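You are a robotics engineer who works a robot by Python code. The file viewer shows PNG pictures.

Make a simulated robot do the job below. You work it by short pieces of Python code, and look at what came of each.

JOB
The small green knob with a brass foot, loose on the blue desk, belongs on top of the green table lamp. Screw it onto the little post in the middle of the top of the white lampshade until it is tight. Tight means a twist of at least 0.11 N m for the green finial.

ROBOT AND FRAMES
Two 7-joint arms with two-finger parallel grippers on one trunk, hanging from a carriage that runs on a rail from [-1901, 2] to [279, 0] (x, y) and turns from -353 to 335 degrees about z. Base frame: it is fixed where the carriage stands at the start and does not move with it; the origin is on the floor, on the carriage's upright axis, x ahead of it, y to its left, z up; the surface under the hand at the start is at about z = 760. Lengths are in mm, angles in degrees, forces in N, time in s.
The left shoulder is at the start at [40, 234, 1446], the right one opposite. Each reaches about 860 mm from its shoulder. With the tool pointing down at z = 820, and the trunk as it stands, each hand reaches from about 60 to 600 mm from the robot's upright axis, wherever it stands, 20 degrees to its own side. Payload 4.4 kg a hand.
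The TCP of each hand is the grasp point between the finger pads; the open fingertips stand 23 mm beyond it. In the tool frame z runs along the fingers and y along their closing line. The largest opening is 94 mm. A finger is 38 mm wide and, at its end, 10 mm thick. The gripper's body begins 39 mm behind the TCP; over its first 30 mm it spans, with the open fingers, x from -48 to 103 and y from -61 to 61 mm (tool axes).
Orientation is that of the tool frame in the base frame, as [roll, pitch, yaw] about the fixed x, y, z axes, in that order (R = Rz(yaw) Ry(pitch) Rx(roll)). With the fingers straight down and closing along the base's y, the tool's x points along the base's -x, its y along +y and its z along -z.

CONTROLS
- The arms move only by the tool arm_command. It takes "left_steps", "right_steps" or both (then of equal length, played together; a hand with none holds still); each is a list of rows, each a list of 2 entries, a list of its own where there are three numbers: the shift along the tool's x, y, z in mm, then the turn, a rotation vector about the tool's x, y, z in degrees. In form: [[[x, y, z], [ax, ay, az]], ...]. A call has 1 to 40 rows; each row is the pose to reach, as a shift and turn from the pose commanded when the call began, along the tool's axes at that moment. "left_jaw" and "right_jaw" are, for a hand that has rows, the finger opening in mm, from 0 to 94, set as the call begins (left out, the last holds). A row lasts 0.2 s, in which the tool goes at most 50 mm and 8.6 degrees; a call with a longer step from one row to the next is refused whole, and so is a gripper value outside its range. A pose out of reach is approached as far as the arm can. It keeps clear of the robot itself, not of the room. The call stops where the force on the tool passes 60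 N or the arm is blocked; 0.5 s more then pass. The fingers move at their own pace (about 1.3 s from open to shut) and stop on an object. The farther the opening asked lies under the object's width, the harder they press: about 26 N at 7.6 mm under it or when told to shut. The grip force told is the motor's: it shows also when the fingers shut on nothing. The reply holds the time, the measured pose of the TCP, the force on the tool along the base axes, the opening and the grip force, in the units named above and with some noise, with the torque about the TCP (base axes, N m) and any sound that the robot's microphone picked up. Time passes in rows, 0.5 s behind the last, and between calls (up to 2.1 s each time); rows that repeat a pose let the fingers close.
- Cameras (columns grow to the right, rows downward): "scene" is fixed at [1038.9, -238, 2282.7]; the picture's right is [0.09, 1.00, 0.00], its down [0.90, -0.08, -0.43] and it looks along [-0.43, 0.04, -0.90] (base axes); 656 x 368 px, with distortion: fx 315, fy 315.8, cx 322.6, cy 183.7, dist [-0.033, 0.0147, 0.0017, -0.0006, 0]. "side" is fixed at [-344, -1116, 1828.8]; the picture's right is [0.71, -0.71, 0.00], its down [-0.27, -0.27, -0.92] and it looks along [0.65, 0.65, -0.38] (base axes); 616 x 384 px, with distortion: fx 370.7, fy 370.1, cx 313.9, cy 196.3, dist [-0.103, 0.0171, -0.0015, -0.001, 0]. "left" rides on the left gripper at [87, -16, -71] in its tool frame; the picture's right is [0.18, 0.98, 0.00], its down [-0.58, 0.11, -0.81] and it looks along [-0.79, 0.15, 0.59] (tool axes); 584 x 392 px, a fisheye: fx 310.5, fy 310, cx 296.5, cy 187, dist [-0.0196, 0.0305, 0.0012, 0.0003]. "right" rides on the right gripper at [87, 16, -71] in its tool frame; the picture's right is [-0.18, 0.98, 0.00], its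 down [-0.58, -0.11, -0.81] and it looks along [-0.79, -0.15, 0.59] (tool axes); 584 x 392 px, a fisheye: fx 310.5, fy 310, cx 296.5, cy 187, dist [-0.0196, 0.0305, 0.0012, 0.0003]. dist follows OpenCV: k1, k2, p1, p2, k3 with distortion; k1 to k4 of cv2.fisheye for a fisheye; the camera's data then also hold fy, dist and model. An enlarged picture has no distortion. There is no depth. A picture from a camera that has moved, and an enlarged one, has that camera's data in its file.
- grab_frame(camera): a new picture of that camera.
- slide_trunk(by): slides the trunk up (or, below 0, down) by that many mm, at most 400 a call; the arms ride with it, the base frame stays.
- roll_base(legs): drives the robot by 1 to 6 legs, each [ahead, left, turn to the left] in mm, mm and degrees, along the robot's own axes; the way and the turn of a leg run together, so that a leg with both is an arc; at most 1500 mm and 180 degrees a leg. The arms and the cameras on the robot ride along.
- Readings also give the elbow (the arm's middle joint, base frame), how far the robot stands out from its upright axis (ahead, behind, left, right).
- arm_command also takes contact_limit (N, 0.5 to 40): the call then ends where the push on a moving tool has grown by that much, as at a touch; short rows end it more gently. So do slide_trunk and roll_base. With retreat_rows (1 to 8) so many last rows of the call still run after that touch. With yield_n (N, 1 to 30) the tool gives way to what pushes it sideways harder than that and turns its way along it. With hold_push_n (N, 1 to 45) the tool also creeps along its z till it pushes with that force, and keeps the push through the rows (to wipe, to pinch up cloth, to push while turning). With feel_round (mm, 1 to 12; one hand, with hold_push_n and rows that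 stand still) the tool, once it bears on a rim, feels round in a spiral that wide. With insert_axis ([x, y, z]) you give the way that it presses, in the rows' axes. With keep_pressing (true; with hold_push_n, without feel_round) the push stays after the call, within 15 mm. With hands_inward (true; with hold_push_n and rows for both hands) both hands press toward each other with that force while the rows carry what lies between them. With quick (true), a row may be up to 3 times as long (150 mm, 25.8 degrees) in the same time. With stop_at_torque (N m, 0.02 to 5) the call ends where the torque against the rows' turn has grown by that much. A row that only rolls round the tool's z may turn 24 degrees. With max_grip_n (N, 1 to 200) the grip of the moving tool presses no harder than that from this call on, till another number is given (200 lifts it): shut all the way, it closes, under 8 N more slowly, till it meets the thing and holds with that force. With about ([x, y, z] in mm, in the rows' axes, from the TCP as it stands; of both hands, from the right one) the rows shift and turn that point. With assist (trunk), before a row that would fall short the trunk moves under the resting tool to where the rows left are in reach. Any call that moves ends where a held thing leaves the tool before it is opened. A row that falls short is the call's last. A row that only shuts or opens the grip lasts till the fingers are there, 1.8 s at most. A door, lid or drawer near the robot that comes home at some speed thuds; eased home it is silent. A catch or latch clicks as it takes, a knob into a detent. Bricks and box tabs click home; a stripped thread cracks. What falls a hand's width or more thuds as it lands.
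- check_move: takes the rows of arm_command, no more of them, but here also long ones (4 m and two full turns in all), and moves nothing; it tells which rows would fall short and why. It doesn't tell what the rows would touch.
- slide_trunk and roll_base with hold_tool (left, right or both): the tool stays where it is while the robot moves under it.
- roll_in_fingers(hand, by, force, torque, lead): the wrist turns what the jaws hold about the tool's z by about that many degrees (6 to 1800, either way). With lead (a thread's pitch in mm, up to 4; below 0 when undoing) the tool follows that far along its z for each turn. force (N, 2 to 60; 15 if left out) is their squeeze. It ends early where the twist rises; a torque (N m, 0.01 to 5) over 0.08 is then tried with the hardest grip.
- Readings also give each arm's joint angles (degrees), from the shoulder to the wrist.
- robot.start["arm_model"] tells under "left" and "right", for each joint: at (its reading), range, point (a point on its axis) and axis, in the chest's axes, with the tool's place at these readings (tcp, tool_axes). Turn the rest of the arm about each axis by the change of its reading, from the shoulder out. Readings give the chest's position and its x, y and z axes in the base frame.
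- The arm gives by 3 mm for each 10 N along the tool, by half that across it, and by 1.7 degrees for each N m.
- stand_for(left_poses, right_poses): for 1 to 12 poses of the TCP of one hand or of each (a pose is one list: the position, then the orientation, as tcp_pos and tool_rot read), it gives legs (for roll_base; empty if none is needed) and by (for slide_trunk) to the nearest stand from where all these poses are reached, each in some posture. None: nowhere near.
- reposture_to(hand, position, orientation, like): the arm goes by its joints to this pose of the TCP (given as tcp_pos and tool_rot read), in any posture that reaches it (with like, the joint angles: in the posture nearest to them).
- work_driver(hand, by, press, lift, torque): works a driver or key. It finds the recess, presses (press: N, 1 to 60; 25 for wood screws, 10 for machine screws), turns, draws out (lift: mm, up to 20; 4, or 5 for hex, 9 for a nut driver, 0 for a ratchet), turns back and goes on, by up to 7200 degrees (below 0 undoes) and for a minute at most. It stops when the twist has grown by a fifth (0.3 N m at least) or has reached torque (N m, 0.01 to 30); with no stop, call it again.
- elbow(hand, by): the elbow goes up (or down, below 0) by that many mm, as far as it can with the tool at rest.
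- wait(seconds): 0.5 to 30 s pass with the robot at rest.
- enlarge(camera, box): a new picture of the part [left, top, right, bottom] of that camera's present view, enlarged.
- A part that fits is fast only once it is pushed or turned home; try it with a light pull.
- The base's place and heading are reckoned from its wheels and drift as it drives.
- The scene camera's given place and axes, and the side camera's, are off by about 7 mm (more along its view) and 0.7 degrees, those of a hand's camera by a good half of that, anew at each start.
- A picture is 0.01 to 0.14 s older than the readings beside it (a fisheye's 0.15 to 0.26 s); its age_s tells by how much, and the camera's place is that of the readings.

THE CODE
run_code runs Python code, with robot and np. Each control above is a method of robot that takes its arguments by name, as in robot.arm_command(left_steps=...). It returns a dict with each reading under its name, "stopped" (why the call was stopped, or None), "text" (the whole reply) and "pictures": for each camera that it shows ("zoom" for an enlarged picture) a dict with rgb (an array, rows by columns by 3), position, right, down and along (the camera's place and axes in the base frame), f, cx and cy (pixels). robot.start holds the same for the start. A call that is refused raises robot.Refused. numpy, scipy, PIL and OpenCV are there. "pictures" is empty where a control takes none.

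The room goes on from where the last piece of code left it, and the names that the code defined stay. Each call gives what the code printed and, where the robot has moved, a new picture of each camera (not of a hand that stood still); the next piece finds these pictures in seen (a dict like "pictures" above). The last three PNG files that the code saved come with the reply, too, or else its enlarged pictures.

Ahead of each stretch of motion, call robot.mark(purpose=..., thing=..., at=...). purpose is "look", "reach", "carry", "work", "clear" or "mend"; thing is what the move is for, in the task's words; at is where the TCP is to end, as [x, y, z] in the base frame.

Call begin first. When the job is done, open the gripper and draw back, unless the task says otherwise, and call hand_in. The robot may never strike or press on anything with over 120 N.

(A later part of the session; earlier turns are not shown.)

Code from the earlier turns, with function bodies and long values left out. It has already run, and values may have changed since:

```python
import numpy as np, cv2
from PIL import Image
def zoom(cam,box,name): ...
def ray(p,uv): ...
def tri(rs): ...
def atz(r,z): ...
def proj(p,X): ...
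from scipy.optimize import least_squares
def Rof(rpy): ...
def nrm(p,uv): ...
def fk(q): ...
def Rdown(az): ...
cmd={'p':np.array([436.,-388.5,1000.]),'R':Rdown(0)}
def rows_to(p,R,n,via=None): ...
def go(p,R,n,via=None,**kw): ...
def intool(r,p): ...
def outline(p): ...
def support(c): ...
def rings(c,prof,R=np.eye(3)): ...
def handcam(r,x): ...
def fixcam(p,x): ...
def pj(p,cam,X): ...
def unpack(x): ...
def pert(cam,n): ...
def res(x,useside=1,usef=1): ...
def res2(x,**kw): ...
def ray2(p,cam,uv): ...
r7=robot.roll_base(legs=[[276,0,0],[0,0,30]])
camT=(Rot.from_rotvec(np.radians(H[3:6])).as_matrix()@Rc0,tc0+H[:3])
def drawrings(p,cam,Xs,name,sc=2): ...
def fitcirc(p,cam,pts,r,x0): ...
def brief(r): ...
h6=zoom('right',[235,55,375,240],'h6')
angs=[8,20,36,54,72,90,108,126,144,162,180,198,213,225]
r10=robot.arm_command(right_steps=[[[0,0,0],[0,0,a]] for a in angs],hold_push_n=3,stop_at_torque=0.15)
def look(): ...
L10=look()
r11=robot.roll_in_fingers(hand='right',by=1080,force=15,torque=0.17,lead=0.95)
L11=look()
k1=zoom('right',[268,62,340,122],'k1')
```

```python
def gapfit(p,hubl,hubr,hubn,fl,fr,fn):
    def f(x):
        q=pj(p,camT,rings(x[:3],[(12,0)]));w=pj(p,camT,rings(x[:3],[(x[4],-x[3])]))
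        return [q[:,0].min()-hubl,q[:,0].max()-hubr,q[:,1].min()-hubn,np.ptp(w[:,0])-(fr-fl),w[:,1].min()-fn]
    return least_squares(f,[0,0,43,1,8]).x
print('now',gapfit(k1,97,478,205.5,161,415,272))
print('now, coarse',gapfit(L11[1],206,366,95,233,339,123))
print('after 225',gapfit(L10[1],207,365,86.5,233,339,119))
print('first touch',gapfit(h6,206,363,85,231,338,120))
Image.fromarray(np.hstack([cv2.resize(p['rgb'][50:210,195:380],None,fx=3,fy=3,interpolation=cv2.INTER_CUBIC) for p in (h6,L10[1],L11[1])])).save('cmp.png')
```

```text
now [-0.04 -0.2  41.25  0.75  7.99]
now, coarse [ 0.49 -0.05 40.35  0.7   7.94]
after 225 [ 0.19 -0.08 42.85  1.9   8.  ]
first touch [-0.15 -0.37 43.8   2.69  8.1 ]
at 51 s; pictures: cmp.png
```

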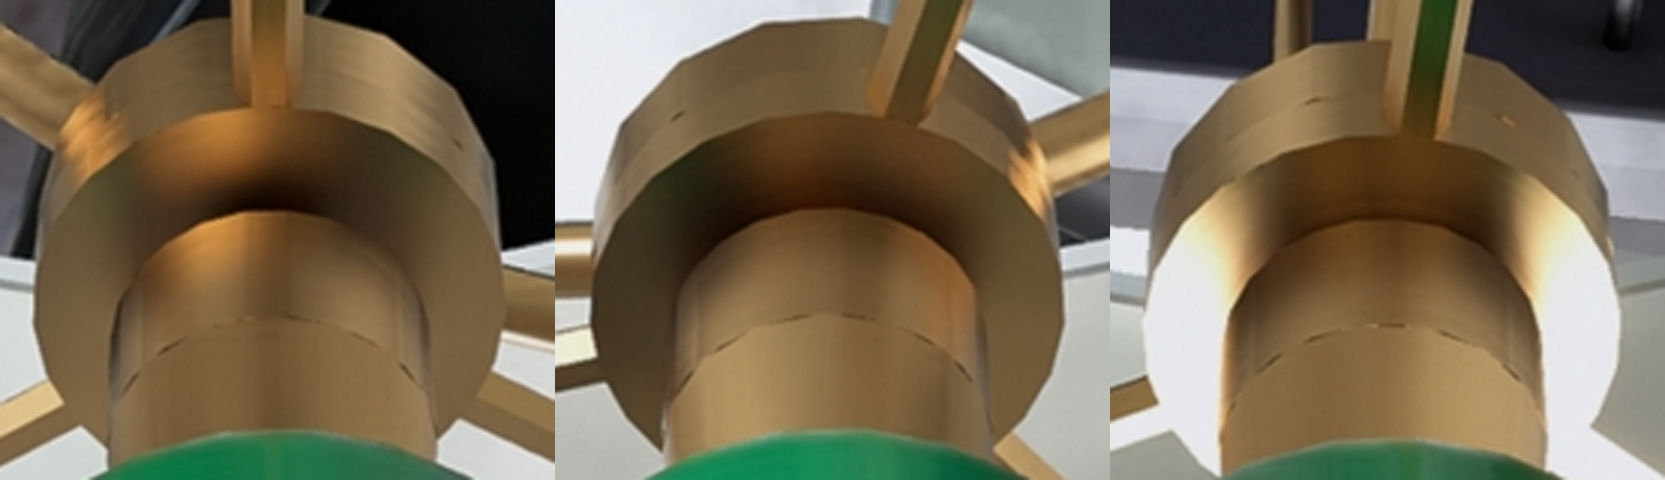

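```python
cmd['p']=np.array([953.4,-98.6,1534.5]);cmd['R']=Rof([180,0,-163.5])
tgt=np.array([895,-115,1650.])
pts=[[0,0,8],[0,0,25],[0,0,48],[-4,-1,70],[-16,-4.5,90],[-34,-9.5,104],[-50,-14,112],list(tgt-cmd['p'])]
rows=[[[float(v) for v in cmd['R'].T@np.array(q,float)],[0,0,0]] for q in pts]
ck=robot.check_move(right_steps=rows)['text'];print(ck)
if ck.startswith('every row'):
    robot.mark(purpose='clear',thing='small green knob',at=[float(v) for v in tgt])
    r12=robot.arm_command(right_steps=rows,right_jaw=80);brief(r12)
    e1=zoom('side',[340,108,378,138],'e1')
    e2=zoom('scene',[180,20,480,368],'e2')
    Image.fromarray(cv2.resize(e1['rgb'][20:280,200:400],None,fx=4,fy=4,interpolation=cv2.INTER_CUBIC)).save('up.png')
```

```text
every row is in reach
t: 53.0
right_tcp_pos: [895.7, -116.9, 1650.5]
right_tool_rot: [179.8, -0.1, -163.4]
right_ft_force: [0.4, -0.6, -0.5]
right_ft_torque: [0.0, 0.01, 0.0]
right_finger_gap: 80.1
right_finger_force: 0.0
right_joint angles: [101.1, 64.1, -73.7, 97.7, 99.3, -115.1, 49.7]
right_elbow: [750.4, -373.8, 1667.4]
right joints allow a turn about the tool's z of: [120.0, -220.0]
stopped: None
e1 {'position': array([ -344. , -1116. ,  1828.8]), 'right': array([ 0.71, -0.71,  0.  ]), 'down': array([-0.27, -0.27, -0.92]), 'along': array([ 0.65,  0.65, -0.38]), 'f': 4659.7, 'cx': -263.3, 'cy': 1120.4, 'age_s': 0.098, 'rgb': (385, 616, 3)}
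e2 {'position': array([1038.9, -238. , 2282.7]), 'right': array([0.09, 1.  , 0.  ]), 'down': array([ 0.9 , -0.08, -0.43]), 'along': array([-0.43,  0.04, -0.9 ]), 'f': 333.6, 'cx': 319.7, 'cy': 176.0, 'age_s': 0.113, 'rgb': (373, 656, 3)}
at 53 s; pictures: scene, right, side, e1.png, e2.png, up.png
```

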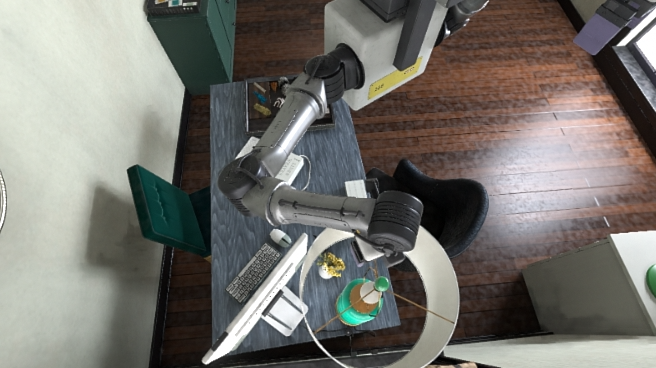

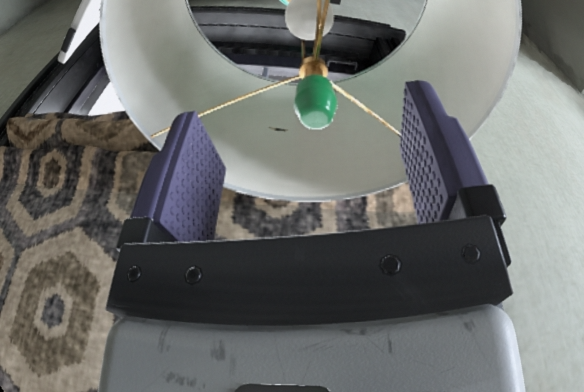

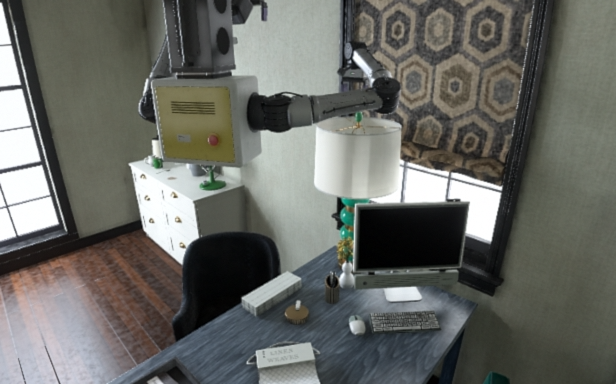

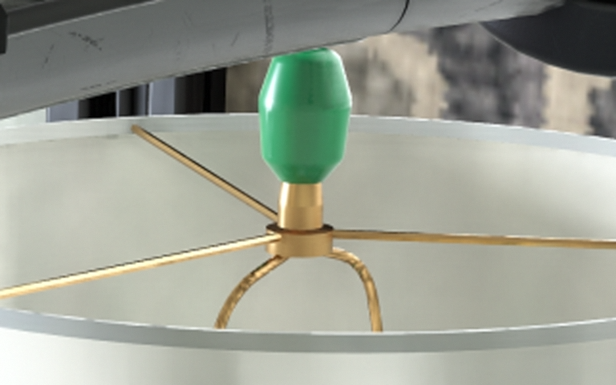

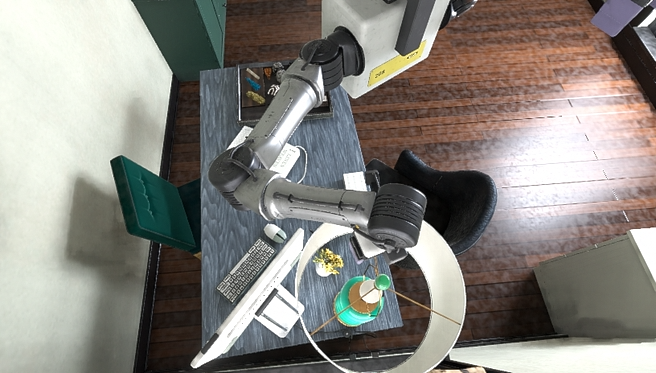

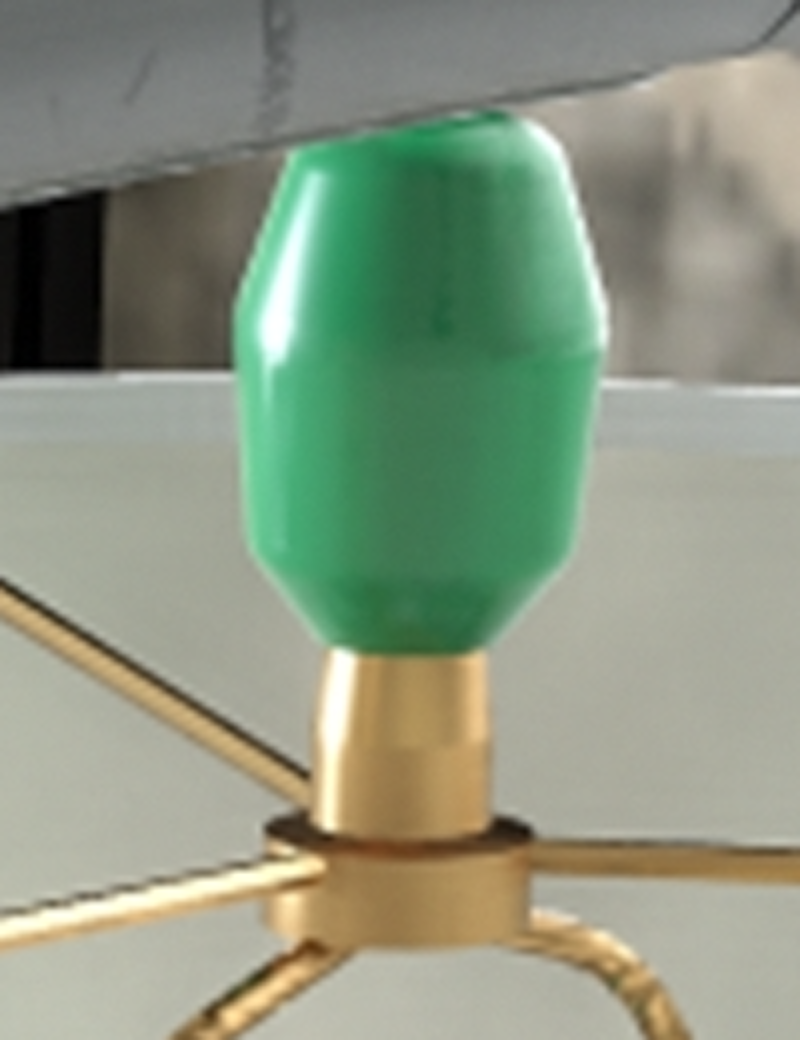

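Request:
hand_in()

```text
Handed in.
```

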